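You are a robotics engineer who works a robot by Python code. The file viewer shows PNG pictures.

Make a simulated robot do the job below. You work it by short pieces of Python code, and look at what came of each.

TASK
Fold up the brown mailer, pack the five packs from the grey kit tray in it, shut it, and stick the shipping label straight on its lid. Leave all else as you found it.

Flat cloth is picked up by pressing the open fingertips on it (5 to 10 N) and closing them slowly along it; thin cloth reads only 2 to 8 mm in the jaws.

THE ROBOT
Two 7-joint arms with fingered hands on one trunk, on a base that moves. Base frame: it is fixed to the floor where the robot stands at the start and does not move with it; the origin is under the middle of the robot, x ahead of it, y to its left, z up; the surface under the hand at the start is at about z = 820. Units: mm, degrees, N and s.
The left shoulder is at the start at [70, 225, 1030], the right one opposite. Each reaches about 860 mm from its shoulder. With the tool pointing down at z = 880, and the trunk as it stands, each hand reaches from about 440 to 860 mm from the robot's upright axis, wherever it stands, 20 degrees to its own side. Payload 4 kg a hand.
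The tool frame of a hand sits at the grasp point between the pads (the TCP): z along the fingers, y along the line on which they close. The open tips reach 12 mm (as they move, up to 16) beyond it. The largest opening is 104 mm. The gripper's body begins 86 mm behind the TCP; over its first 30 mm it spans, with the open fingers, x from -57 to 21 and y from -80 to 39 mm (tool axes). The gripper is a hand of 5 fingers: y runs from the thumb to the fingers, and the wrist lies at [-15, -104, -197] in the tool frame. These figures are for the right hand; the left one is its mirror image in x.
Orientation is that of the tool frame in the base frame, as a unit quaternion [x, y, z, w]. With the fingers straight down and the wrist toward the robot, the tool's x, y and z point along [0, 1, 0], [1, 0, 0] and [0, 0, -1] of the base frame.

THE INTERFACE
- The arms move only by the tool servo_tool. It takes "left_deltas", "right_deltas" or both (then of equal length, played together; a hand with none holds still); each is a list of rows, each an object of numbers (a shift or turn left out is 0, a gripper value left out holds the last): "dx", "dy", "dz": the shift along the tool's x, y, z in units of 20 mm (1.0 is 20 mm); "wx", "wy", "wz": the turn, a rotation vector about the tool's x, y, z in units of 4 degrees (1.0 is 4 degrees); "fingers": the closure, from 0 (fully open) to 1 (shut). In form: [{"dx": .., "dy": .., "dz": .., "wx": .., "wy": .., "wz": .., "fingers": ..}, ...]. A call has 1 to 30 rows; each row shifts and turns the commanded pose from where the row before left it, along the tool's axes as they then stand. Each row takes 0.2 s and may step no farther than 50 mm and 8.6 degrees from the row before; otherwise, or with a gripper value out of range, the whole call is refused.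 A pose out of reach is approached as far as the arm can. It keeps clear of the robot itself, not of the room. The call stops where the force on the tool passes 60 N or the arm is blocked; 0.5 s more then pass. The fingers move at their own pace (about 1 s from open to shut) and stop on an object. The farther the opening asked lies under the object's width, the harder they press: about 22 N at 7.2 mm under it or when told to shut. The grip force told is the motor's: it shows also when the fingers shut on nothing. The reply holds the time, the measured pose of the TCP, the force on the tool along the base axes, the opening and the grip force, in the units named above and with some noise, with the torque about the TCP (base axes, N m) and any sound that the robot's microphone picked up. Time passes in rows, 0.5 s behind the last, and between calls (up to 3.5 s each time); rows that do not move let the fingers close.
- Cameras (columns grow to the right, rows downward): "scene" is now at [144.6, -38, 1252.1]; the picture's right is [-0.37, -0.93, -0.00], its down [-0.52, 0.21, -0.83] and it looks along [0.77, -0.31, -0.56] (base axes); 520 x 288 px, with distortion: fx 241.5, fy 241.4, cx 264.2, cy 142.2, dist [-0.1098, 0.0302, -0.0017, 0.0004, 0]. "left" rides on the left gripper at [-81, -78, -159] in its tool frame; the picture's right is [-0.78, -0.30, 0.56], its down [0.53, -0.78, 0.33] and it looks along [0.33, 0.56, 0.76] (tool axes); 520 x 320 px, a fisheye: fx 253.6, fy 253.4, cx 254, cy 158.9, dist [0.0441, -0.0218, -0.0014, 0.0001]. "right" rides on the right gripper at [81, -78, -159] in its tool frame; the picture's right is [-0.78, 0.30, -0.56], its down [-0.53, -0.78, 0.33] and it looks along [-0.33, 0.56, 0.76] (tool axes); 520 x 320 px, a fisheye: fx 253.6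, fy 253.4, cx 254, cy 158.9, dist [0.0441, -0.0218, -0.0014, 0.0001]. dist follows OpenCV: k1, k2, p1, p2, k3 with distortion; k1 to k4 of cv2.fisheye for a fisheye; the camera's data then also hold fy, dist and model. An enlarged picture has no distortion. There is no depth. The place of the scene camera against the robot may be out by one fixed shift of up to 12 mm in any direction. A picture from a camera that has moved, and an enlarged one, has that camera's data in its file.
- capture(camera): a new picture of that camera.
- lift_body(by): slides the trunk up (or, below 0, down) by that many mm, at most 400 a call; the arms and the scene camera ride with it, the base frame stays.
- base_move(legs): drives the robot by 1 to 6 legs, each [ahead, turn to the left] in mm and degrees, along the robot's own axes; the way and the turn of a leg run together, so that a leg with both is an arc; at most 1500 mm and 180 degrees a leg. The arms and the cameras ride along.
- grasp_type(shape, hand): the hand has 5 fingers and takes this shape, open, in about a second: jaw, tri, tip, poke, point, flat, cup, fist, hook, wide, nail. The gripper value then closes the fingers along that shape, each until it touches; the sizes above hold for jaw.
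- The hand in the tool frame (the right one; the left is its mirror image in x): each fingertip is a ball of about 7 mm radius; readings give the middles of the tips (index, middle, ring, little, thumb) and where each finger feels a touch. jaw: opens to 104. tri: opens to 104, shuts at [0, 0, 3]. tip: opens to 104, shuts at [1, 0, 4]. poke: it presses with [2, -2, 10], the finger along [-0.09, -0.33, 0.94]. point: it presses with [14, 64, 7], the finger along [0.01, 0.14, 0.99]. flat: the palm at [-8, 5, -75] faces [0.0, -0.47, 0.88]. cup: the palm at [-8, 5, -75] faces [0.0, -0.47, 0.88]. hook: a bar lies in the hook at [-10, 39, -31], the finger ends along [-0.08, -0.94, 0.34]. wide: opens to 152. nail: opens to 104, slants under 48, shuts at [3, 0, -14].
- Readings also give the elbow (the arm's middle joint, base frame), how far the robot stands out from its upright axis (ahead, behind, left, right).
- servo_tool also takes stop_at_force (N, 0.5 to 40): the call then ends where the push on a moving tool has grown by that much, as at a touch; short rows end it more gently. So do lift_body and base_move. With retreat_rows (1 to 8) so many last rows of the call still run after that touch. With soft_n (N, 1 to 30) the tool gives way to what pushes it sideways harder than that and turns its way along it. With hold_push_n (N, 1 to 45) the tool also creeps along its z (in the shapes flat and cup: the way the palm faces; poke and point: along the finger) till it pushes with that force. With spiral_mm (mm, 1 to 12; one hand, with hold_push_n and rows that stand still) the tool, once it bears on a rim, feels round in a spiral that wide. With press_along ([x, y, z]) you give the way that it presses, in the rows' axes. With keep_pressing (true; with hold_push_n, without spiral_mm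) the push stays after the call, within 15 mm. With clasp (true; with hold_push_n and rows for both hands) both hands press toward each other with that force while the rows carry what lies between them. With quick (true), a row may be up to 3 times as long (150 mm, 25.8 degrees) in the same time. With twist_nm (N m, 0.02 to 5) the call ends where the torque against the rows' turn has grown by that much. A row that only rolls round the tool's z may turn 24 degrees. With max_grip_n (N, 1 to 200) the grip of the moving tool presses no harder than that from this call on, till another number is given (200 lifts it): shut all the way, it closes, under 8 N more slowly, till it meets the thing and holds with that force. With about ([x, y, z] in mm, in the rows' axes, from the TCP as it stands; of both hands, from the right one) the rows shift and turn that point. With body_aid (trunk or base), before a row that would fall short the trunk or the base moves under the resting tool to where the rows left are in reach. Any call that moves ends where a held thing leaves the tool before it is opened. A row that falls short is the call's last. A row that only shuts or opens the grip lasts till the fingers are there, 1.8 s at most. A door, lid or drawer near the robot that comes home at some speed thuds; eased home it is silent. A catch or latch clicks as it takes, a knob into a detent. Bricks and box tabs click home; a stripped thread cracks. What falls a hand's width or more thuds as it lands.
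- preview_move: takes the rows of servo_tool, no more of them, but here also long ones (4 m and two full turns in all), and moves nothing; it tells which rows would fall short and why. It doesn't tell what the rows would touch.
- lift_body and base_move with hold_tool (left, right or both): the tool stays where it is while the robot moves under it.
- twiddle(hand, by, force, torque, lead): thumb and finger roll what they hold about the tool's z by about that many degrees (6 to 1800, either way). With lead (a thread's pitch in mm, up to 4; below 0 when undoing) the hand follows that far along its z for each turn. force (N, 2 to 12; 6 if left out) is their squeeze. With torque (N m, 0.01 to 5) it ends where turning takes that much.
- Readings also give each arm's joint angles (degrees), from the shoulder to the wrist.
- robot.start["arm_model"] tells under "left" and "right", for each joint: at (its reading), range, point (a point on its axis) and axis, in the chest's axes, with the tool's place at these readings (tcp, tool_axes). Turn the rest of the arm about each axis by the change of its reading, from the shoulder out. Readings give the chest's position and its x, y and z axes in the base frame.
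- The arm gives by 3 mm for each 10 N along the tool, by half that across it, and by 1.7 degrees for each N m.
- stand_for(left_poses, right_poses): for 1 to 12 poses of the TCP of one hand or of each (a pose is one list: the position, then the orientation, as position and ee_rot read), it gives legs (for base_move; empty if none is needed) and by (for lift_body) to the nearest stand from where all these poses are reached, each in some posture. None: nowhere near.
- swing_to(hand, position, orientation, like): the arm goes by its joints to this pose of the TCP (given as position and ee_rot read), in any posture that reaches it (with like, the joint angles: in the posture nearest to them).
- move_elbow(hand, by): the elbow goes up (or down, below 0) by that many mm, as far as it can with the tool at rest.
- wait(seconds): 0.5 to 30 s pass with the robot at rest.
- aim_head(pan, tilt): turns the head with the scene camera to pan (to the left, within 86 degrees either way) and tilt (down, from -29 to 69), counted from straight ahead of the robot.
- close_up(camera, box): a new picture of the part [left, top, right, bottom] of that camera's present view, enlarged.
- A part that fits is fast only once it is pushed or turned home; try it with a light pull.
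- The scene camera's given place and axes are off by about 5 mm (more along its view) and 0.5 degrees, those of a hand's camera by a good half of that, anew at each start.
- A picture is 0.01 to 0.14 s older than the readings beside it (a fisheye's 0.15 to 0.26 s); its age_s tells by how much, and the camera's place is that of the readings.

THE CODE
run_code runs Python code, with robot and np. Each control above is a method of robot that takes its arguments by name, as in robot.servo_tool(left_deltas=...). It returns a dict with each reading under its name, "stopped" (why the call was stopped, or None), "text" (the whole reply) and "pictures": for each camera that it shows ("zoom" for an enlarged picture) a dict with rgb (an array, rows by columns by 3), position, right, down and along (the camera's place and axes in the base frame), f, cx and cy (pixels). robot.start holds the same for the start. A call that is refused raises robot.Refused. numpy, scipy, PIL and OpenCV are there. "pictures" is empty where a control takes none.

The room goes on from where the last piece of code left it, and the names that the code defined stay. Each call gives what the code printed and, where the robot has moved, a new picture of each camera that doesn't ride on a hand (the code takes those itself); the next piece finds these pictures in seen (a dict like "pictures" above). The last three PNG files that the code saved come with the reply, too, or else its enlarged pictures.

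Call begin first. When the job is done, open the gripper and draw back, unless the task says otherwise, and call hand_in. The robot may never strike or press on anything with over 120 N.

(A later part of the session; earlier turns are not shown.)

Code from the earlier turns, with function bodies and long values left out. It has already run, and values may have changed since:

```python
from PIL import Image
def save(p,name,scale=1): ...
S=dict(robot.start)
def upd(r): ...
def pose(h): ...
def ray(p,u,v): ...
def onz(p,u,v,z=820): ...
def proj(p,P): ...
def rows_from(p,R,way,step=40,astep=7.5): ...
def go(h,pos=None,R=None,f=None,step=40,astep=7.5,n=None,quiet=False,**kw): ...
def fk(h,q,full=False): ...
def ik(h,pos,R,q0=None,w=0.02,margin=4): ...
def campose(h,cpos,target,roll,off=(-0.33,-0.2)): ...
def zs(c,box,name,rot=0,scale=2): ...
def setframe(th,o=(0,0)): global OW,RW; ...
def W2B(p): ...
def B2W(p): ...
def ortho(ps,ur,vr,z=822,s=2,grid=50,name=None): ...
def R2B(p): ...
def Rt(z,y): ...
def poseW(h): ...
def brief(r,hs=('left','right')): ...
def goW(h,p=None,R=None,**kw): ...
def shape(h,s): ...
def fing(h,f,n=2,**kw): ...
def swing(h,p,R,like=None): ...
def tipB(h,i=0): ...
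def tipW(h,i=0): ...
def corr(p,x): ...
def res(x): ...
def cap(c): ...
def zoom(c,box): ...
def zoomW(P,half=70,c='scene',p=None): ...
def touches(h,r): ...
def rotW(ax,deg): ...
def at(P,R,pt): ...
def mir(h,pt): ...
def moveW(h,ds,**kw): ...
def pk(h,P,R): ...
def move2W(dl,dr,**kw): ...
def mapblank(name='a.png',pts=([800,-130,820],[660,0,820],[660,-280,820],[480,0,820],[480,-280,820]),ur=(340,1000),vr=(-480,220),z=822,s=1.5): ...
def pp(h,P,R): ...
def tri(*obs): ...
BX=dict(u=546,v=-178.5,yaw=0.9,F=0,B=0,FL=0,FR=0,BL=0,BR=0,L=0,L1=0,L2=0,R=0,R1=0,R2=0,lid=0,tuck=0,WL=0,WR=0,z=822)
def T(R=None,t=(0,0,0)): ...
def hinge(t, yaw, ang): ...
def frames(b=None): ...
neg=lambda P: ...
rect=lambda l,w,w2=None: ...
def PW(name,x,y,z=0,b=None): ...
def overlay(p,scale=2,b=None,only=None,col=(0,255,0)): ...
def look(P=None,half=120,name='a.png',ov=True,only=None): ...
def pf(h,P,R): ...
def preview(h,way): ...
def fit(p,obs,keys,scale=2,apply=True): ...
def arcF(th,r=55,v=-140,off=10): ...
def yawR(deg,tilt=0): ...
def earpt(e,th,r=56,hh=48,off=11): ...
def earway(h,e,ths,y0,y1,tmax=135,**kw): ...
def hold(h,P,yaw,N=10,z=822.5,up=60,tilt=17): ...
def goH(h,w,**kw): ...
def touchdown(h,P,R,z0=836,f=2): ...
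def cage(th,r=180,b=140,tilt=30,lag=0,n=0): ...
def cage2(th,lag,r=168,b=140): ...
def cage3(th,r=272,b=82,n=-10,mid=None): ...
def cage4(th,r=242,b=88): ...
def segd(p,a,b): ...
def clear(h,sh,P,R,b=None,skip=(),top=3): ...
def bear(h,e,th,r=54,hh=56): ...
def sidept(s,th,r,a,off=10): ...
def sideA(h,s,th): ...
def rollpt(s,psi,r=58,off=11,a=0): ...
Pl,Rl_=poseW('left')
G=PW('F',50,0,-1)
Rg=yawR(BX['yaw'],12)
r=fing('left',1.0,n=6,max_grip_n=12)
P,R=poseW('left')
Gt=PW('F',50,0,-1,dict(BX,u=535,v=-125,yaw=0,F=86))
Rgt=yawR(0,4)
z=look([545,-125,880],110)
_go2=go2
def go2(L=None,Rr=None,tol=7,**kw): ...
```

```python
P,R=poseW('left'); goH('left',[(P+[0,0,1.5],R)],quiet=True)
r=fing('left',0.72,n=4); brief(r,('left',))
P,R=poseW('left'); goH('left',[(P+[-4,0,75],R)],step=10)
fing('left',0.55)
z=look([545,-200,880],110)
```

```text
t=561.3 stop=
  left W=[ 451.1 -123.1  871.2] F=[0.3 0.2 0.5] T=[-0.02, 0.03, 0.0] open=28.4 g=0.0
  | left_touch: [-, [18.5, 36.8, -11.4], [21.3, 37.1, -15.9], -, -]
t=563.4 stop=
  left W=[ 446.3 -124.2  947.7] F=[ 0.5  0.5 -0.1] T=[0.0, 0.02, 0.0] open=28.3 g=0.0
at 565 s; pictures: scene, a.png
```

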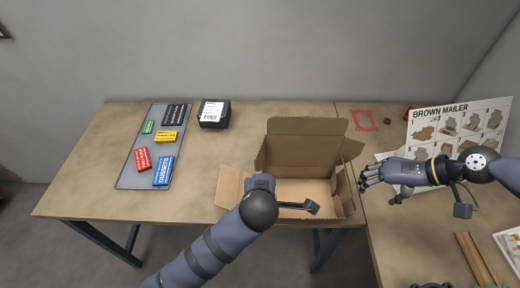

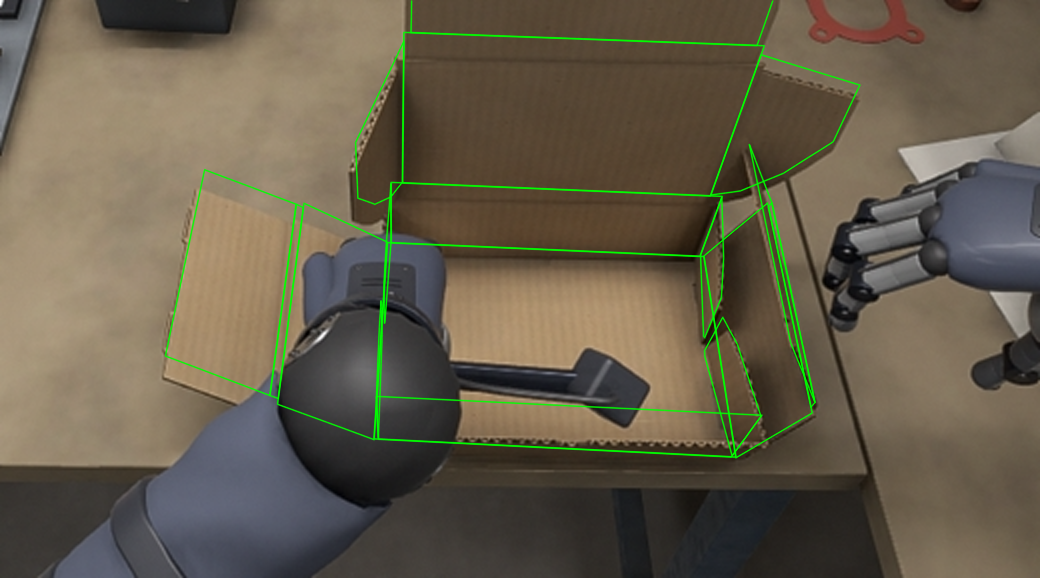

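```python
fit(z,[('base',80.5,-120.5,699,263),('F',78,120.5,766,445),('lid',155,112,401,58),('lid',155,-112,762,62),('L2',76,74,164,377),('L2',76,-74,197,192),('WR',69,122,855,98),('WL',69,-122,350,170),('R',79,-81,815,414)],['u','v','yaw','F','B','L','WL'])
G=PW('F',50,10,-1); Rg=yawR(BX['yaw'],12); print(G)
goH('left',[(G-Rg.apply([0,0,80]),Rg)],step=25)
goH('left',[(G,Rg)],step=15)
r=fing('left',1.0,n=6,max_grip_n=12); brief(r,('left',))
P,R=poseW('left')
Gt=PW('F',50,10,-1,dict(BX,u=535,v=-125,yaw=0,F=86)); Rgt=yawR(0,4)
goH('left',[((P+Gt)/2+[0,0,0.5],yawR(0,8)),(Gt+[0,0,1],Rgt)],step=7)
BX.update(u=535,v=-125,yaw=0,F=86)
z=look([545,-125,880],110)
```

```text
{'u': 521.6, 'v': -228.0, 'yaw': -0.4, 'F': 75.0, 'B': 91.5, 'L': 36.8, 'WL': 66.6} res [-2.8 -3.   3.6 -0.5 -3.7 -1.6  1.1  0.  -1.7  2.1 -1.1 -4.7  3.5 -1.  -0.3  0.9  0.8  3. ]
[ 427.1 -237.3  870. ]
t=566.1 stop=
  left W=[ 412.3 -237.8  949.1] F=[-1.1  0.2 -0.2] T=[0.01, 0.0, -0.02] open=45.2 g=0.1
t=567.8 stop=
  left W=[ 427.5 -236.9  870. ] F=[-0.5  0.4 -1. ] T=[0.01, 0.0, 0.0] open=45.2 g=0.0
t=570.5 stop=
  left W=[ 427.4 -236.9  870.1] F=[0.7 0.5 0.3] T=[0.01, 0.03, -0.03] open=0.2 g=11.9
  | left_touch: [[-5.9, 1.0, 4.3], [10.6, -1.2, 3.7], [26.7, -1.1, 1.8], [41.6, -2.7, -11.0], [-0.3, -3.7, 2.1]]
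t=574.1 stop=
  left W=[ 449.3 -135.1  873.8] F=[-0.7  0.3  1. ] T=[-0.01, -0.03, -0.02] open=0.2 g=12.7
  | left_touch: [[-6.7, 0.7, 4.8], [10.6, -1.3, 3.9], [28.1, -1.8, 0.3], [42.3, -3.9, -12.2], [-0.5, -3.8, 2.6]]
at 574 s; pictures: scene, a.png
```

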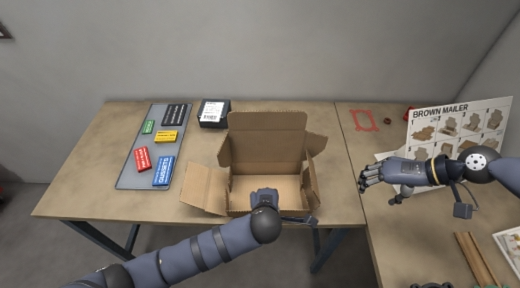

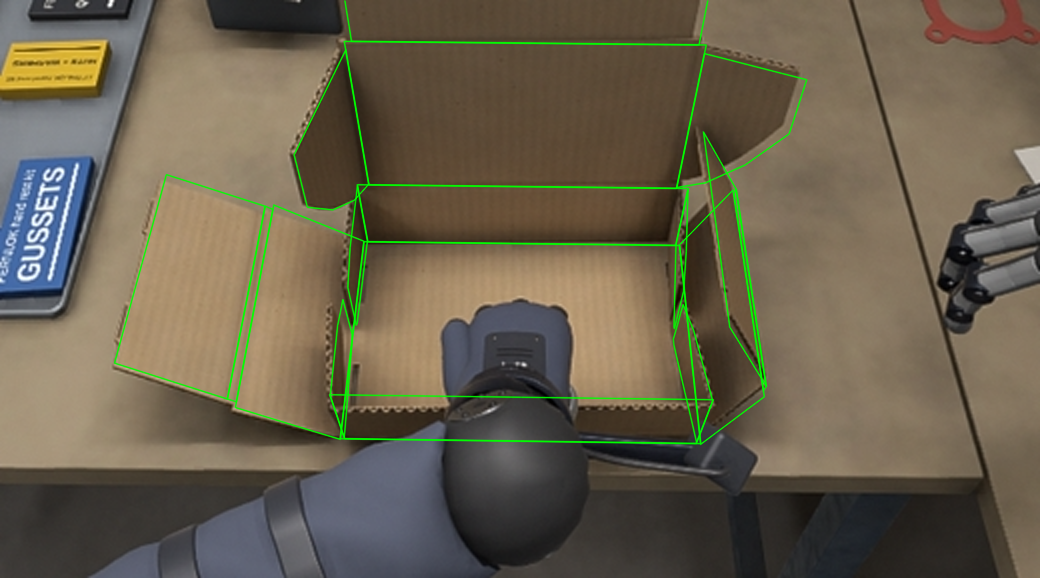

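```python
fit(z,[('base',80.5,-120.5,675,243),('base',80.5,120.5,365,243),('F',78,120.5,716,405),('F',78,-120.5,327,411),('lid',155,112,342,43),('lid',155,-112,706,42),('L2',76,74,113,369),('L2',76,-74,163,178),('FL',75,60,329,305)],['u','v','yaw','F','B','FL'])
r=fing('left',1.0,n=4,max_grip_n=24)
r=upd(robot.servo_tool(left_deltas=[{}]*6,hold_push_n=10)); brief(r,('left',))
d=(np.radians(88.5-BX['F'])*51); print(d)
rows=[{'dy':float(d/20/6),'wx':float(4/4/6)}]*6+[{}]*3
r=upd(robot.servo_tool(left_deltas=rows,hold_push_n=12,keep_pressing=True)); brief(r,('left',))
BX['F']=88.5
z=look([520,-150,880],90)
```

```text
{'u': 534.9, 'v': -124.9, 'yaw': 0.9, 'F': 80.8, 'B': 91.5, 'FL': 82.8} res [-1.7 -0.   0.4  0.4 -0.4  2.8  3.  -2.7 -0.4 -0.1 -2.5  0.5  1.2 -0.5  0.1  0.6  0.1  0.7]
t=576.5 stop=
  left W=[ 450.9 -134.3  870.4] F=[-0.1  0.7  9.1] T=[-0.01, 0.01, -0.05] open=0.2 g=22.1
  | left_touch: [[-6.0, 0.0, 4.5], [10.4, -1.1, 3.9], [27.7, -1.3, 0.4], [42.5, -4.0, -11.5], [-1.1, -3.7, 2.0]]
6.853907972581735
t=578.7 stop=
  left W=[ 457.3 -134.4  872.4] F=[-2.   2.1 13.1] T=[0.05, 0.08, -0.08] open=0.2 g=22.0
  | left_touch: [[-6.5, -0.5, 3.4], [11.1, -1.1, 3.2], [28.2, -2.3, 0.2], [41.7, -2.6, -12.3], [0.1, -3.9, 2.7]]
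at 579 s; pictures: scene, a.png
```

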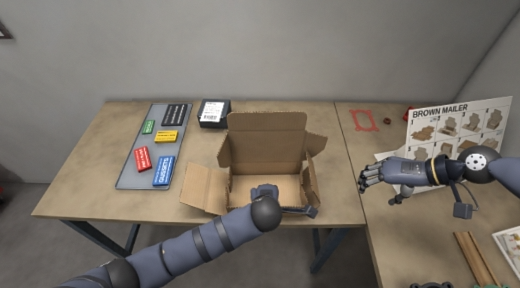

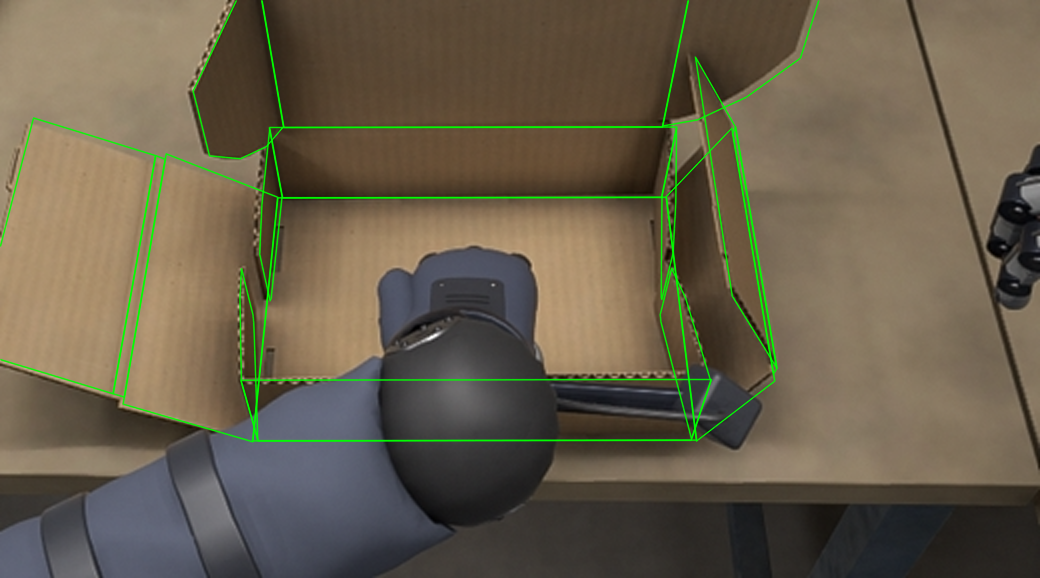

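```python
def jawpose(h,Fb,Tb,a=-12):
    """Fb, Tb: (|b|, z) of finger-row and thumb ball centres in the box frame"""
    sg=1 if h=='left' else -1
    Fp=PW('base',a,sg*Fb[0],Fb[1]); Tp=PW('base',a,sg*Tb[0],Tb[1]); y=Fp-Tp; D=np.linalg.norm(y); y/=D
    x=np.cross(y,[0,0,-1]); zt=np.cross(x,y); R=Rt(zt,y)
    return ((Fp+Tp)/2-R.apply([0,0,3.3]),R,float(np.clip(1-(D-14.5)/103.5,0,1)))
def rollB(h,psi,r=52):
    t=np.radians(psi); b0=np.interp(psi,[90,180],[120.5,117.5]); off=10
    Fb=np.array([b0-r*np.sin(t)+off*np.cos(t),79+r*np.cos(t)+off*np.sin(t)])
    if psi<=85: Tb=Fb+[72,-24]
    else: Tb=np.array([np.interp(psi,[85,110],[141,133]),np.interp(psi,[85,105,120,150,180],[69,58,50,36,27])])
    return jawpose(h,Fb,Tb)
w0=jawpose('right',np.array([172,118.]),np.array([244,94.]))
for ps in (40,85,110,150,180): print(ps,rollB('right',ps)[0],round(rollB('right',ps)[2],2))
goH('right',[(w0[0]+[-20,-15,50],w0[1],w0[2]),w0],step=25,max_grip_n=22); print(S['right_joint angles'],B2W(S['right_elbow']))
goH('right',[rollB('right',t) for t in (35,50,65,80)],step=7,quiet=True); r=upd(robot.wait(seconds=0.5)); brief(r)
BX.update(R=90,R1=40,R2=40)
z=look([530,-190,880],70,only=['base','R','R2']); zs('left',[170,0,470,200],'b.png')
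```

```text
40 [ 525.  -256.9  938.4] 0.41
85 [ 524.6 -231.7  906.6] 0.41
110 [ 524.5 -226.1  888.2] 0.49
150 [ 524.6 -233.7  862.8] 0.66
180 [ 524.8 -245.3  852.3] 0.89
t=581.2 stop=
  right W=[ 525.7 -333.5  930.3] F=[-0.9 -0.2  0.4] T=[0.02, 0.02, 0.01] open=61.8 g=0.1
  | left_touch: [[-7.4, -1.2, 4.8], [10.5, -1.5, 4.3], [27.7, -1.5, 0.3], [41.7, -2.6, -11.8], [-1.5, -3.6, 3.1]]
[59.0, 46.7, -87.1, 64.1, 142.8, -60.1, -103.6] [ 280.4 -572.4 1226.3]
t=585.6 stop=
  left W=[ 457.3 -134.1  872.3] F=[-0.1  1.6 11. ] T=[-0.02, 0.02, -0.02] open=0.2 g=22.1
  right W=[ 524.1 -236.2  911.4] F=[ 0.6 -0.9  2. ] T=[0.08, -0.01, -0.01] open=60.7 g=0.0
  | left_touch: [[-5.6, -0.5, 4.5], [11.5, -1.9, 5.2], [27.8, -2.3, 0.6], [42.2, -4.1, -12.0], [-0.4, -3.4, 3.6]]
  | right_touch: [-, [-8.9, 39.1, 11.8], -, -, -]
at 586 s; pictures: scene, a.png, b.png
```

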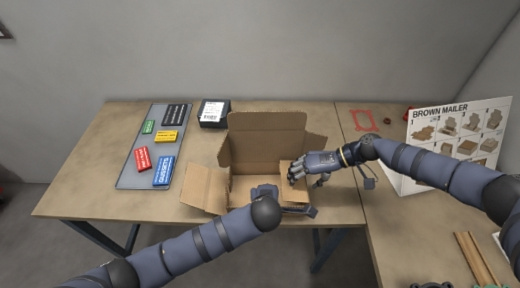

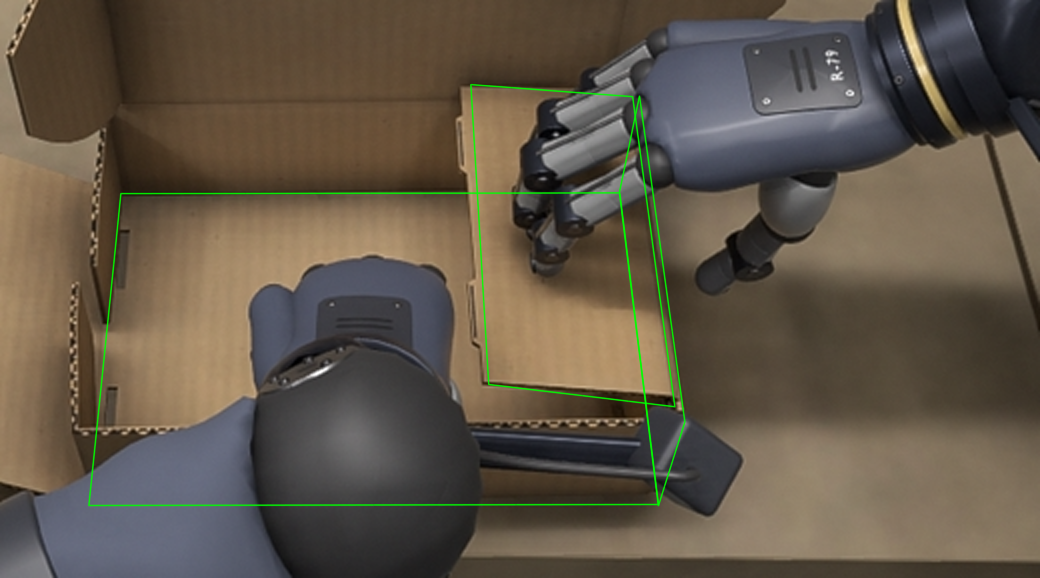

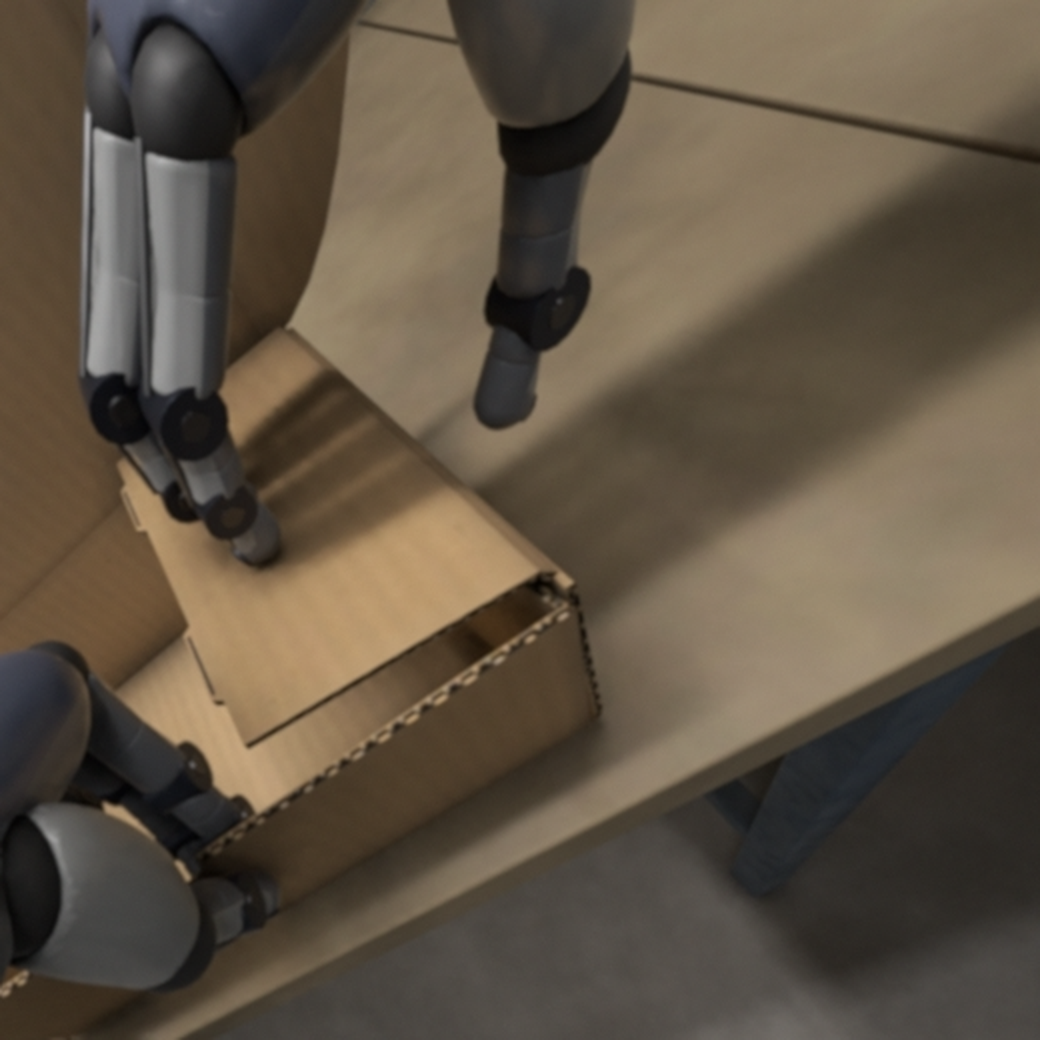

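```python
for seg in ((85,95,105),(112,120),(130,140)):
    r=goH('right',[rollB('right',t) for t in seg],step=4,n=2); r=upd(robot.wait(seconds=0.5)); brief(r,('right',))
BX.update(R=90,R1=70,R2=70)
z=look([530,-190,880],70,only=['base','R','R2']); zs('left',[170,0,470,200],'b.png')
```

```text
t=587.5 stop=
  right W=[ 523.1 -223.4  890.6] F=[ 0.3 -0.3  1.5] T=[0.07, -0.05, 0.01] open=55.6 g=0.1
  | left_touch: [[-6.2, -1.3, 3.7], [10.1, -2.2, 3.7], [27.5, -2.6, 0.7], [42.3, -3.3, -12.2], [0.0, -5.4, 3.0]]
  | right_touch: [-, [-11.6, 34.4, 12.3], -, -, -]
t=588.0 stop=
  right W=[ 523.2 -223.5  890.8] F=[-0.7 -0.4  3.1] T=[0.05, -0.02, 0.03] open=55.0 g=0.2
  | left_touch: [[-7.1, -1.9, 3.7], [10.6, -2.2, 3.5], [27.2, -3.1, 0.9], [41.9, -4.2, -11.9], [0.2, -4.9, 2.6]]
  | right_touch: [-, [-12.6, 33.7, 11.7], -, -, -]
t=589.1 stop=
  right W=[ 524.1 -227.4  880.7] F=[-0.2  0.8  1.7] T=[0.05, 0.01, 0.0] open=50.8 g=0.1
  | left_touch: [[-5.6, -2.5, 3.8], [10.8, -2.1, 3.1], [27.4, -2.2, 1.2], [41.6, -4.5, -12.5], [0.0, -5.6, 3.4]]
  | right_touch: [[6.2, 28.6, 8.3], [-15.2, 31.1, 11.1], -, -, -]
t=589.6 stop=
  right W=[ 524.1 -227.3  880.5] F=[0.8 1.2 1.9] T=[0.08, 0.02, 0.0] open=50.0 g=0.1
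  | left_touch: [[-5.9, -1.7, 3.5], [11.8, -2.7, 2.8], [27.6, -3.3, 0.8], [42.0, -4.3, -11.8], [0.8, -4.8, 2.6]]
  | right_touch: [[6.8, 28.9, 9.3], [-15.1, 30.2, 11.2], -, -, -]
t=590.9 stop=
  right W=[ 526.5 -233.4  870.3] F=[ 0.2 -1.   2.5] T=[0.02, -0.02, 0.03] open=38.6 g=2.6
  | left_touch: [[-6.7, -2.6, 4.1], [10.3, -2.5, 3.2], [27.1, -2.8, 0.6], [42.2, -5.2, -11.8], [-0.2, -4.5, 2.5]]
  | right_touch: [[5.7, 21.3, 7.1], [-10.6, 22.3, 6.3], [-28.7, 20.4, 2.5], -, [1.1, -17.1, 3.6]]
t=591.4 stop=
  right W=[ 526.9 -233.   870.4] F=[-0.1  0.1  2. ] T=[0.02, 0.01, 0.0] open=38.6 g=0.6
  | left_touch: [[-5.9, -2.2, 4.3], [9.9, -2.2, 3.0], [28.0, -2.8, 0.7], [42.0, -5.5, -11.8], [-0.7, -5.0, 2.8]]
  | right_touch: [[5.8, 21.3, 7.3], -, [-26.9, 18.7, 2.2], -, [-0.2, -17.8, 3.4]]
at 592 s; pictures: scene, a.png, b.png
```

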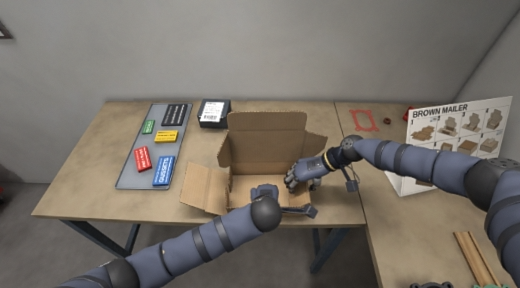

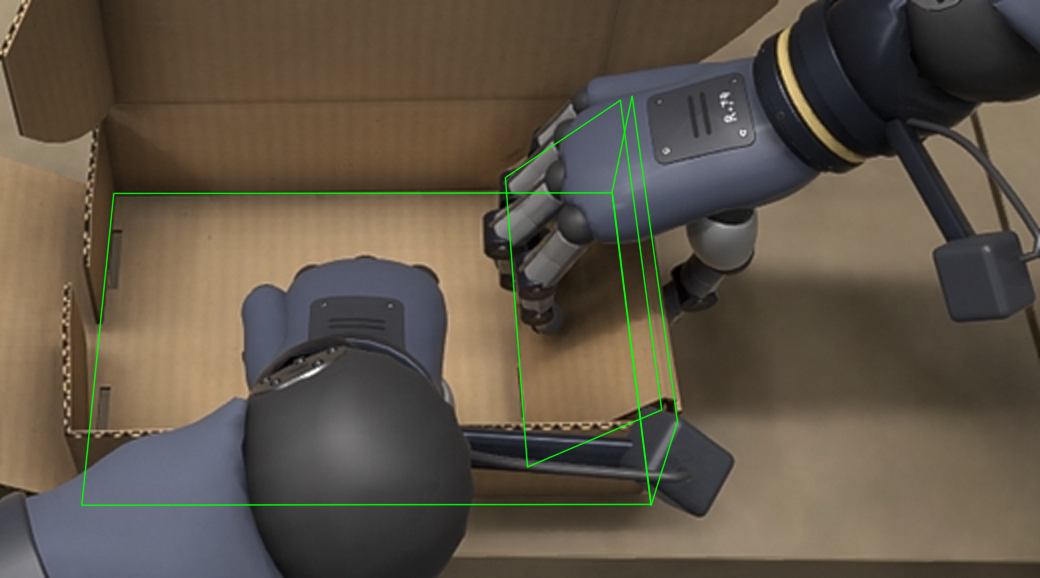

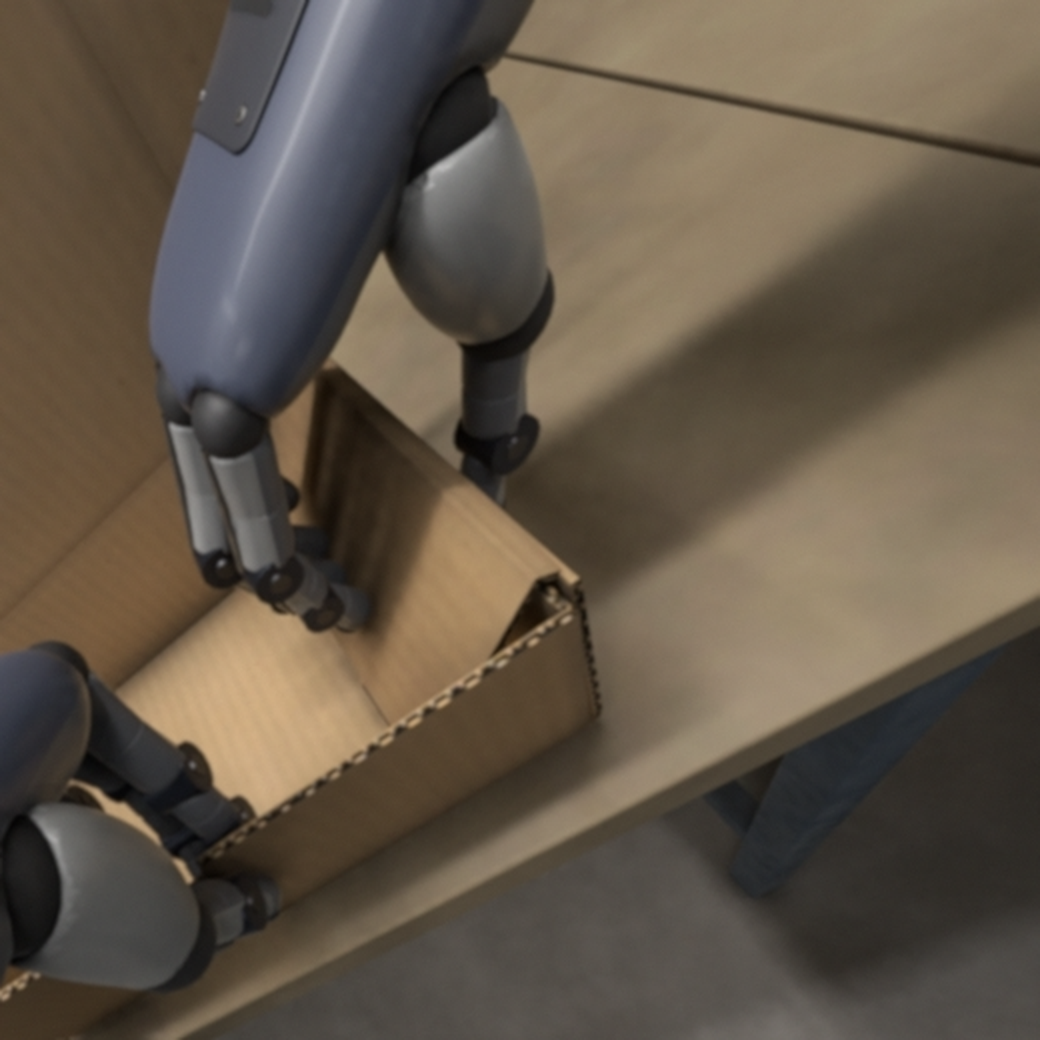

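```python
for seg in ((150,158),(165,172),(180,)):
    r=goH('right',[rollB('right',t) for t in seg],step=3,n=2); 
r=fing('right',1.0,n=5,max_grip_n=22); brief(r)
BX.update(R=90,R1=90,R2=90)
z=look([530,-190,880],70,only=['base','R','R2']); zs('left',[170,0,470,200],'b.png')
```

```text
t=593.0 stop=
  right W=[ 525.  -237.7  858.3] F=[ 2.7 -5.5  5.3] T=[-0.04, -0.0, 0.01] open=27.5 g=6.2
  | left_touch: [[-6.4, -1.8, 4.0], [10.3, -2.0, 3.5], [28.1, -2.5, 0.8], [41.9, -4.3, -11.8], [0.4, -4.5, 2.5]]
  | right_touch: [[5.4, 11.9, 3.7], -, -, -, [-0.3, -10.7, 2.4]]
t=594.4 stop=
  right W=[ 525.  -245.9  855.3] F=[ 1.4 -7.2  4.3] T=[-0.04, 0.02, -0.04] open=18.0 g=9.6
  | left_touch: [[-5.6, -1.9, 3.5], [10.2, -1.9, 2.6], [27.8, -2.2, 0.0], [42.6, -5.4, -11.3], [-0.1, -4.5, 3.7]]
  | right_touch: [[5.5, 6.0, 2.3], -, -, -, [0.2, -4.2, 0.3]]
t=595.3 stop=
  right W=[ 524.7 -244.1  854.2] F=[  2.9 -10.3  10.2] T=[-0.03, -0.02, -0.04] open=13.9 g=14.2
  | left_touch: [[-5.5, -2.0, 3.9], [10.5, -2.0, 2.5], [27.3, -2.6, -0.8], [41.6, -5.0, -11.7], [-0.2, -5.5, 3.2]]
  | right_touch: [[5.9, 5.0, 1.9], [-10.8, 5.4, 2.3], -, -, [-0.4, -3.9, 1.2]]
t=596.6 stop=
  left W=[ 457.1 -133.9  872.1] F=[-0.9  3.4 12.4] T=[0.0, 0.02, -0.01] open=0.2 g=21.7
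  right W=[ 524.7 -243.6  853.9] F=[  2.  -10.   10.2] T=[-0.01, -0.01, 0.05] open=12.7 g=22.5
  | left_touch: [[-5.3, -1.8, 3.5], [9.8, -1.8, 3.9], [27.9, -2.9, 0.8], [41.6, -4.5, -10.8], [0.0, -5.1, 2.9]]
  | right_touch: [[5.3, 5.3, 2.1], [-10.2, 4.9, 1.1], [-28.2, 5.7, 0.1], -, [0.4, -4.9, 0.9]]
at 597 s; pictures: scene, a.png, b.png
```

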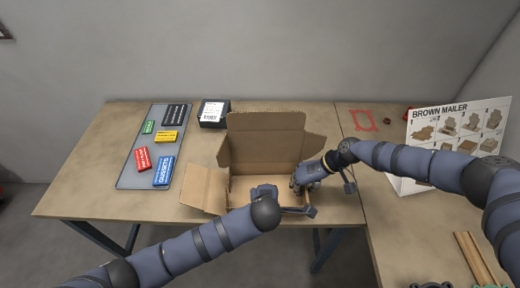

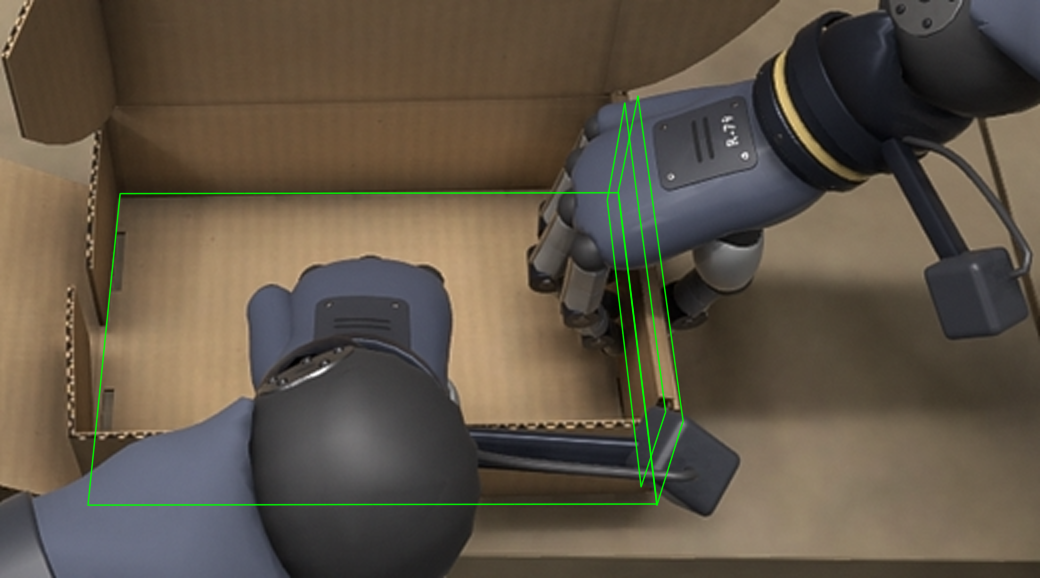

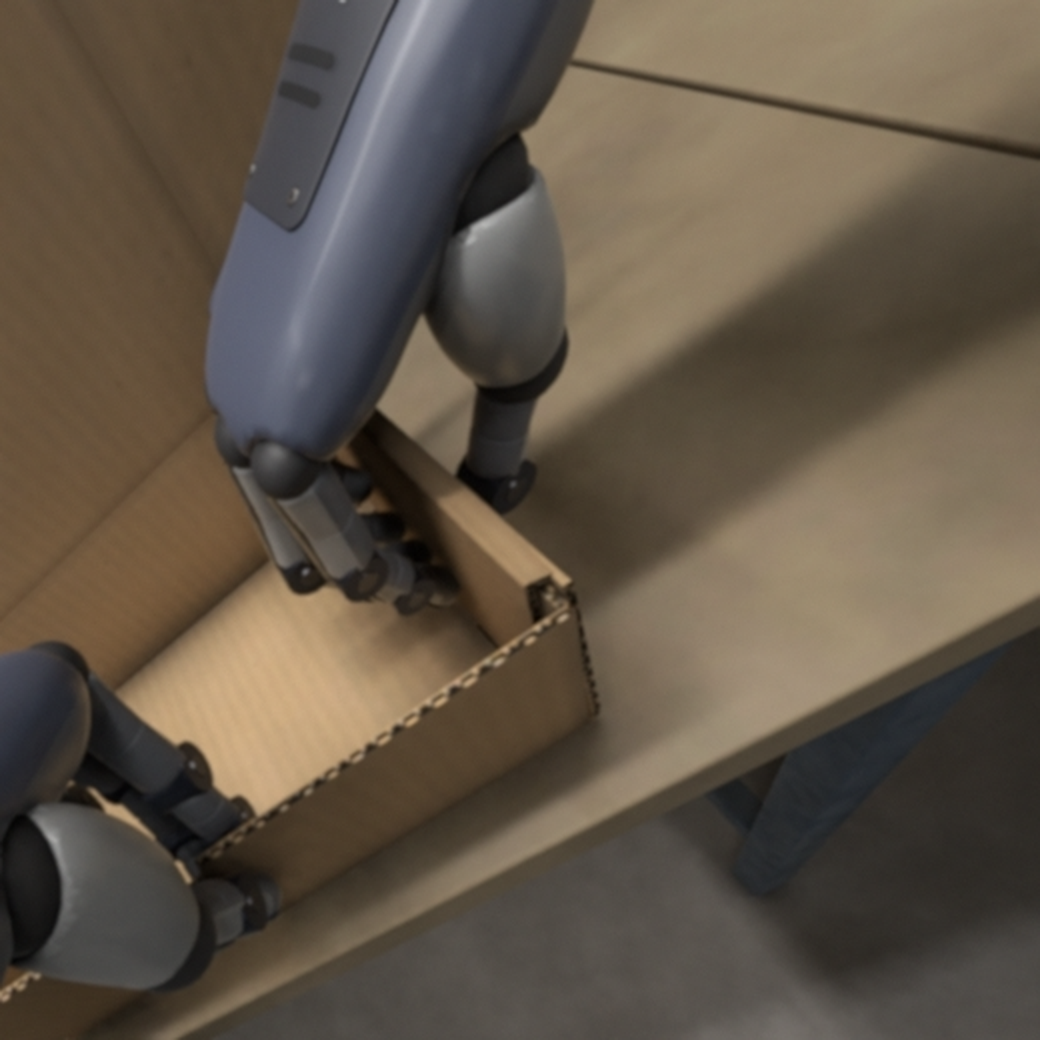

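```python
r=moveW('right',[[0,-1,0.7]]*3+[[0,0,0]]*3); brief(r,('right',))
r=fing('right',1.0,n=5,max_grip_n=35); brief(r,('right',))
r=moveW('right',[[0,-1,0]]*2+[[0,0,0]]*3); brief(r)
```

```text
t=597.9 stop=
  right W=[ 524.9 -244.   854.4] F=[ 1.5 -4.2  4.5] T=[-0.02, 0.03, 0.09] open=12.0 g=22.2
  | left_touch: [[-6.0, -1.3, 4.4], [10.8, -2.0, 3.5], [28.0, -3.0, 1.7], [42.2, -5.9, -12.2], [-0.7, -5.0, 3.4]]
  | right_touch: [[6.3, 5.0, 2.9], [-9.6, 6.1, 0.8], [-26.3, 5.9, 0.0], [-43.2, 5.7, -11.5], [-0.3, -3.9, 0.8]]
t=599.2 stop=
  right W=[ 525.  -244.1  854.4] F=[ 2.2 -4.3  4.7] T=[-0.01, 0.02, 0.08] open=11.3 g=21.8
  | left_touch: [[-5.9, -1.6, 4.0], [10.1, -2.6, 4.2], [27.8, -3.0, 0.7], [41.7, -4.7, -12.6], [-0.4, -5.4, 3.0]]
  | right_touch: [[5.9, 5.8, 2.9], [-10.4, 6.3, 1.7], [-28.0, 6.2, -1.0], -, [0.1, -3.8, 0.7]]
t=600.4 stop=
  left W=[ 458.1 -134.6  870.7] F=[-0.9  2.9 11.1] T=[0.0, 0.03, -0.08] open=0.2 g=21.7
  right W=[ 525.1 -244.5  854.5] F=[ 3.3 -1.8  4.2] T=[-0.02, 0.07, 0.08] open=11.2 g=21.6
  | left_touch: [[-6.3, -2.5, 4.1], [10.0, -1.4, 4.0], [27.4, -3.1, 1.1], [41.4, -5.7, -12.4], [-0.2, -5.3, 3.3]]
  | right_touch: [[5.5, 5.7, 2.6], [-10.3, 5.9, 1.3], [-27.0, 6.3, -0.7], [-42.6, 6.6, -12.5], [-0.4, -3.7, 1.0]]
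at 600 s; pictures: scene
```

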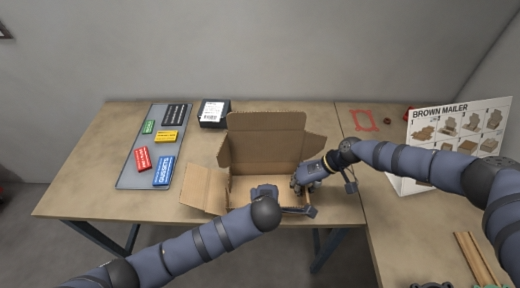

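```python
print(r['text'])
z=look([520,-235,840],43,ov=False,name='a.png')
r=upd(robot.servo_tool(right_deltas=[{'fingers':0.85,'dy':0.1},{'fingers':0.8,'dy':0.15},{'fingers':0.75,'dy':0.15},{},{},{}])); brief(r,('right',))
z=look([520,-235,840],43,ov=False,name='b.png'); zs('left',[240,40,380,150],'c.png')
```

```text
t: 600.4
left_position: [394.1, -269.6, 870.7]
left_ee_rot: [0.808, 0.589, -0.001, 0.002]
left_wrist_force: [0.0, 3.0, 11.1]
left_mean force: [-0.65, 3.35, 11.14]
left_still pressing with: 12
left_ft_torque: [0.01, 0.03, -0.08]
left_opening: 0.2
left_finger_force: 21.7
left_shape: jaw
left_fingertips: [[-6.5, 2.1, 3.2], [10.0, 4.2, 3.4], [27.8, 1.4, 0.4], [42.1, 0.1, -11.1], [-1.4, -10.0, 3.3]]
left_touch: [[-6.3, -2.5, 4.1], [10.0, -1.4, 4.0], [27.4, -3.1, 1.1], [41.4, -5.7, -12.4], [-0.2, -5.3, 3.3]]
left_joint angles: [24.5, 12.2, -64.2, 95.5, -5.9, -78.6, 65.4]
left_elbow: [246.6, 83.5, 1057.0]
right_position: [423.8, -394.8, 854.5]
right_ee_rot: [0.146, 0.989, 0.002, -0.002]
right_wrist_force: [2.6, -2.7, 4.2]
right_mean force: [1.85, -2.37, 4.31]
right_ft_torque: [0.0, 0.07, 0.08]
right_opening: 11.2
right_finger_force: 21.6
right_shape: jaw
right_fingertips: [[7.1, 9.8, 3.2], [-10.4, 11.1, 2.0], [-26.6, 11.5, -1.0], [-42.0, 12.2, -12.4], [0.4, -8.7, 0.6]]
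right_touch: [[5.5, 5.7, 2.6], [-10.3, 5.9, 1.3], [-27.0, 6.3, -0.7], [-42.6, 6.6, -12.5], [-0.4, -3.7, 1.0]]
right_joint angles: [64.0, 31.6, -102.0, 65.3, 123.5, -42.2, -81.0]
right_elbow: [157.8, -583.5, 1218.9]
right joints allow a turn about the tool's z of: [30.0, -70.0]
trunk travel left (down, up): [-845.0, 95.0]
robot x, y, heading: [-42.3, -117.4, -17.4]
stands out: [592.0, 270.0, 346.0, 454.0]
chest position: [-41.6, -117.6, 1349.7]
chest axes: [[0.9548, -0.2974, 0.0013], [0.2974, 0.9548, -0.0002], [-0.0011, 0.0006, 1.0]]
head pan, tilt: [0.0, 48.0]
stops so far: 1
t=602.1 stop=
  right W=[ 521.5 -236.4  854. ] F=[-0.6  1.5 -0.1] T=[-0.03, 0.0, 0.02] open=27.2 g=0.0
  | left_touch: [[-5.7, -2.0, 3.4], [9.3, -1.2, 3.3], [28.0, -3.9, 0.4], [41.1, -5.3, -12.6], [0.0, -5.1, 2.7]]
  | right_touch: [[6.5, 14.9, 5.8], -, -, -, -]
at 602 s; pictures: scene, a.png, b.png, c.png
```

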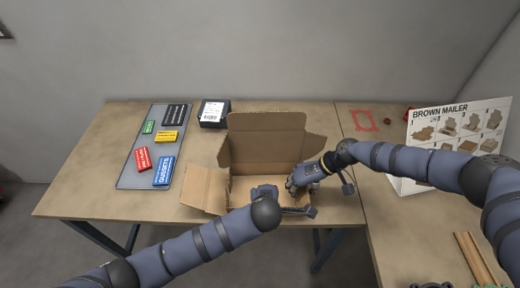

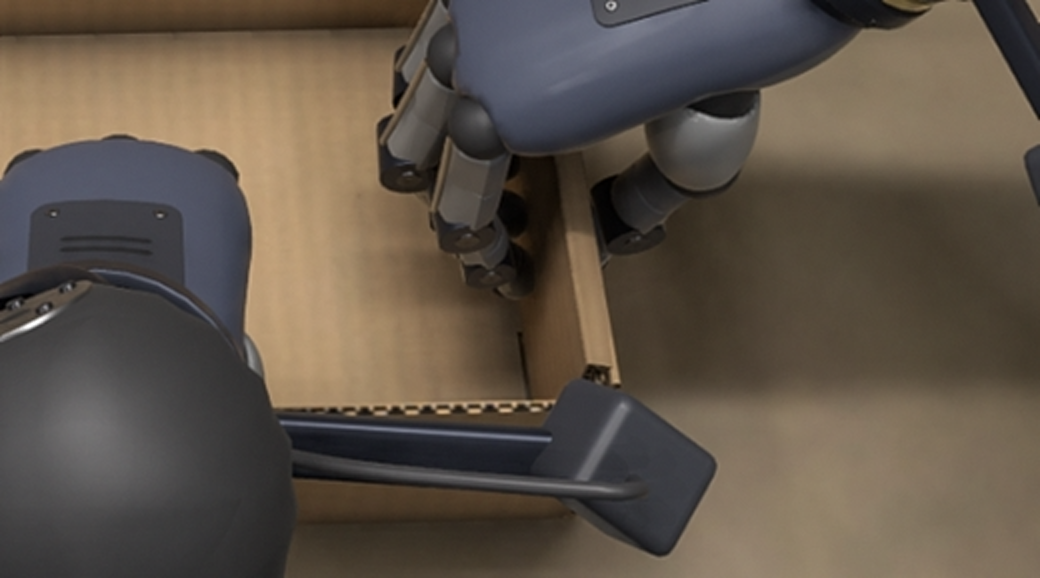

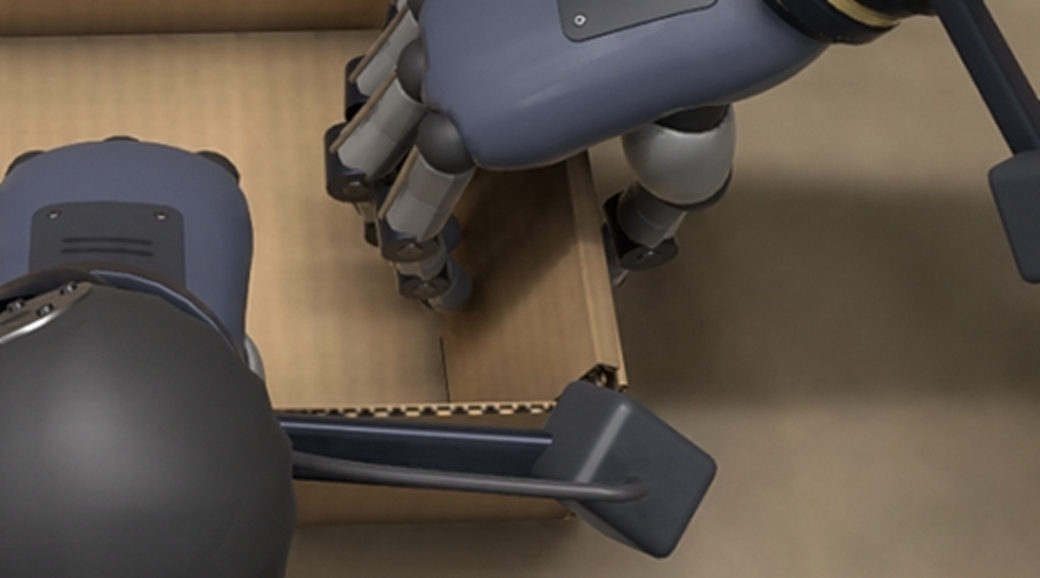

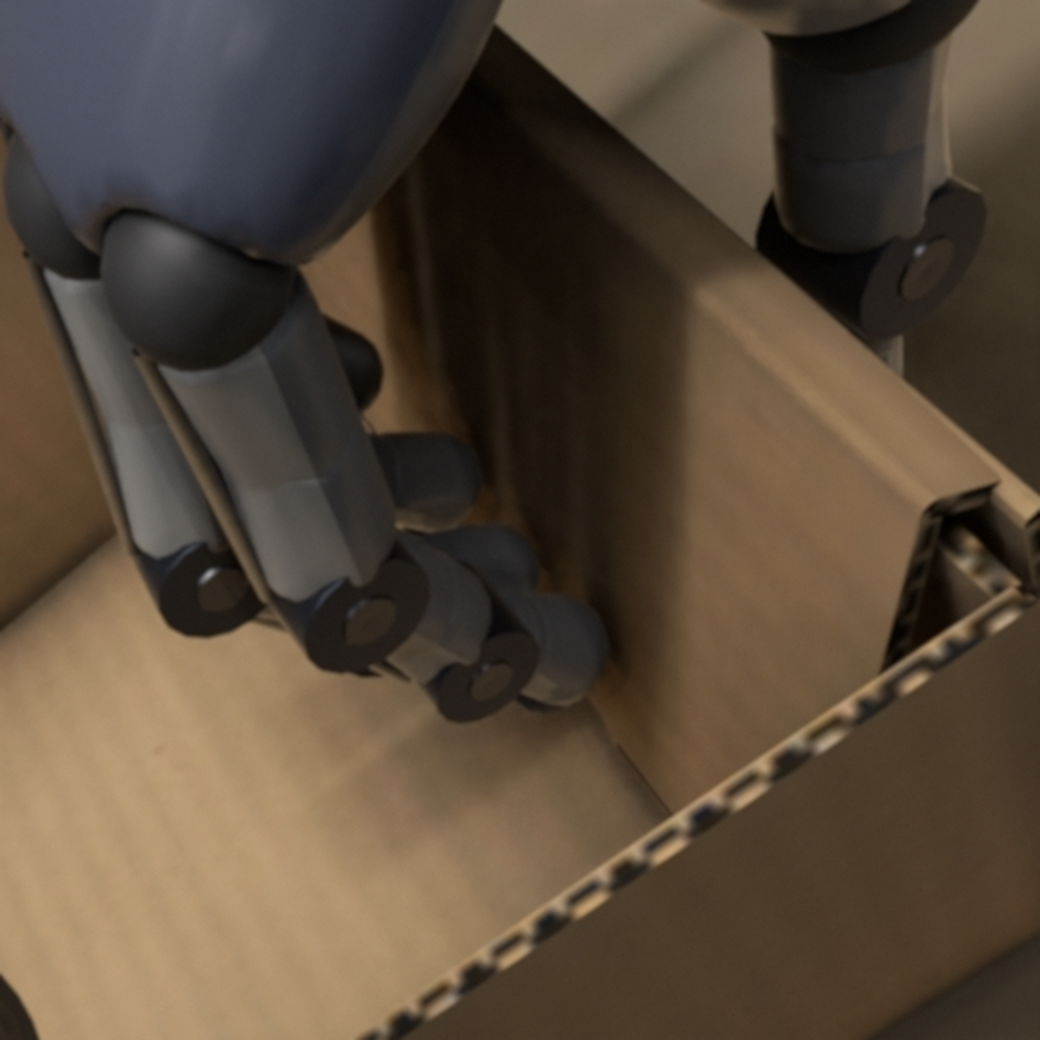

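```python
def short(r,h='right',tag=''):
    known=('t:','left_','right_','trunk','robot x','stands','chest','head','left joints','right joints','stops so far')
    ex=[l for l in r['text'].split('\n') if not l.startswith(known)]
    F=RW.inv().apply(r.get(h+'_mean force',r[h+'_wrist_force']))
    print(tag,B2W(r[h+'_position']),'F',F,'op',r[h+'_opening'],'g',r[h+'_finger_force'],touches(h,r),ex)
P,R=poseW('right'); R=yawR(90+BX['yaw'])
r=goH('right',[([524.7,-238,843],R,0.77)],step=4,quiet=True); short(r,tag='down')
r=goH('right',[([524.7,-242,843],R,0.85),([524.7,-245.5,843],R,0.92)],step=2,quiet=True); short(r,tag='in')
r=fing('right',1.0,n=5); short(r,tag='shut')
for d,tag in (([0,-1.5,0],'out'),([0,-1.5,0],'out2'),([0,0,-2],'down'),([0,0,-2],'down2')):
    r=moveW('right',[d]+[[0,0,0]]*4); short(r,tag=tag)
z=look([520,-235,860],43,ov=False,name='a.png'); zs('left',[260,60,400,170],'b.png'); zs('right',[150,60,330,230],'c.png')
```

```text
down [ 525.  -238.3  841.5] F [ 0.5 -1.7  1.5] op 22.7 g 2.5 right_touch: [[6.3, 11.0, 4.4], -, -, -, [0.7, -9.6, 1.8]] []
in [ 526.4 -245.2  843.9] F [-0.2 -0.3  0.2] op 12.1 g 15.7 right_touch: [[4.9, 6.2, 2.7], [-11.6, 7.2, 2.0], [-27.3, 6.9, -0.4], [-43.2, 6.8, -11.3], [-0.3, -3.0, 1.5]] []
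shut [ 526.  -245.1  844.4] F [ 0.4  0.8 -0. ] op 9.2 g 21.7 right_touch: [[4.7, 5.8, 3.1], [-12.2, 5.8, 2.4], [-28.0, 7.6, 0.1], [-42.4, 6.7, -12.1], [-0.2, -2.6, 1.6]] []
out [ 524.5 -244.2  844.1] F [0.9 2.5 0.1] op 9.2 g 22.2 right_touch: [[4.4, 5.8, 2.5], [-10.6, 6.3, 2.4], [-27.1, 5.6, 0.0], [-42.9, 7.6, -11.8], [-0.3, -3.3, 1.4]] []
out2 [ 526.9 -245.   843.7] F [ 0.3  3.9 -0.2] op 9.2 g 21.8 right_touch: [[5.0, 5.6, 3.3], [-11.2, 5.7, 1.6], [-27.9, 5.9, -0.4], [-43.1, 6.9, -11.7], [0.1, -2.4, 2.2]] []
down [ 526.6 -245.6  842.6] F [0.8 3.  1.5] op 9.2 g 22.3 right_touch: [[4.3, 6.0, 2.8], [-10.5, 4.8, 1.4], [-27.9, 6.4, 0.5], [-42.7, 6.9, -11.3], [-0.3, -3.2, 2.1]] []
down2 [ 525.3 -245.9  841.8] F [0.6 3.1 3.2] op 9.5 g 21.8 right_touch: [[4.5, 6.1, 4.1], [-10.9, 6.1, 2.4], [-27.5, 5.2, 0.1], [-42.3, 7.1, -12.0], [-0.3, -3.1, 1.8]] []
at 611 s; pictures: scene, a.png, b.png, c.png
```

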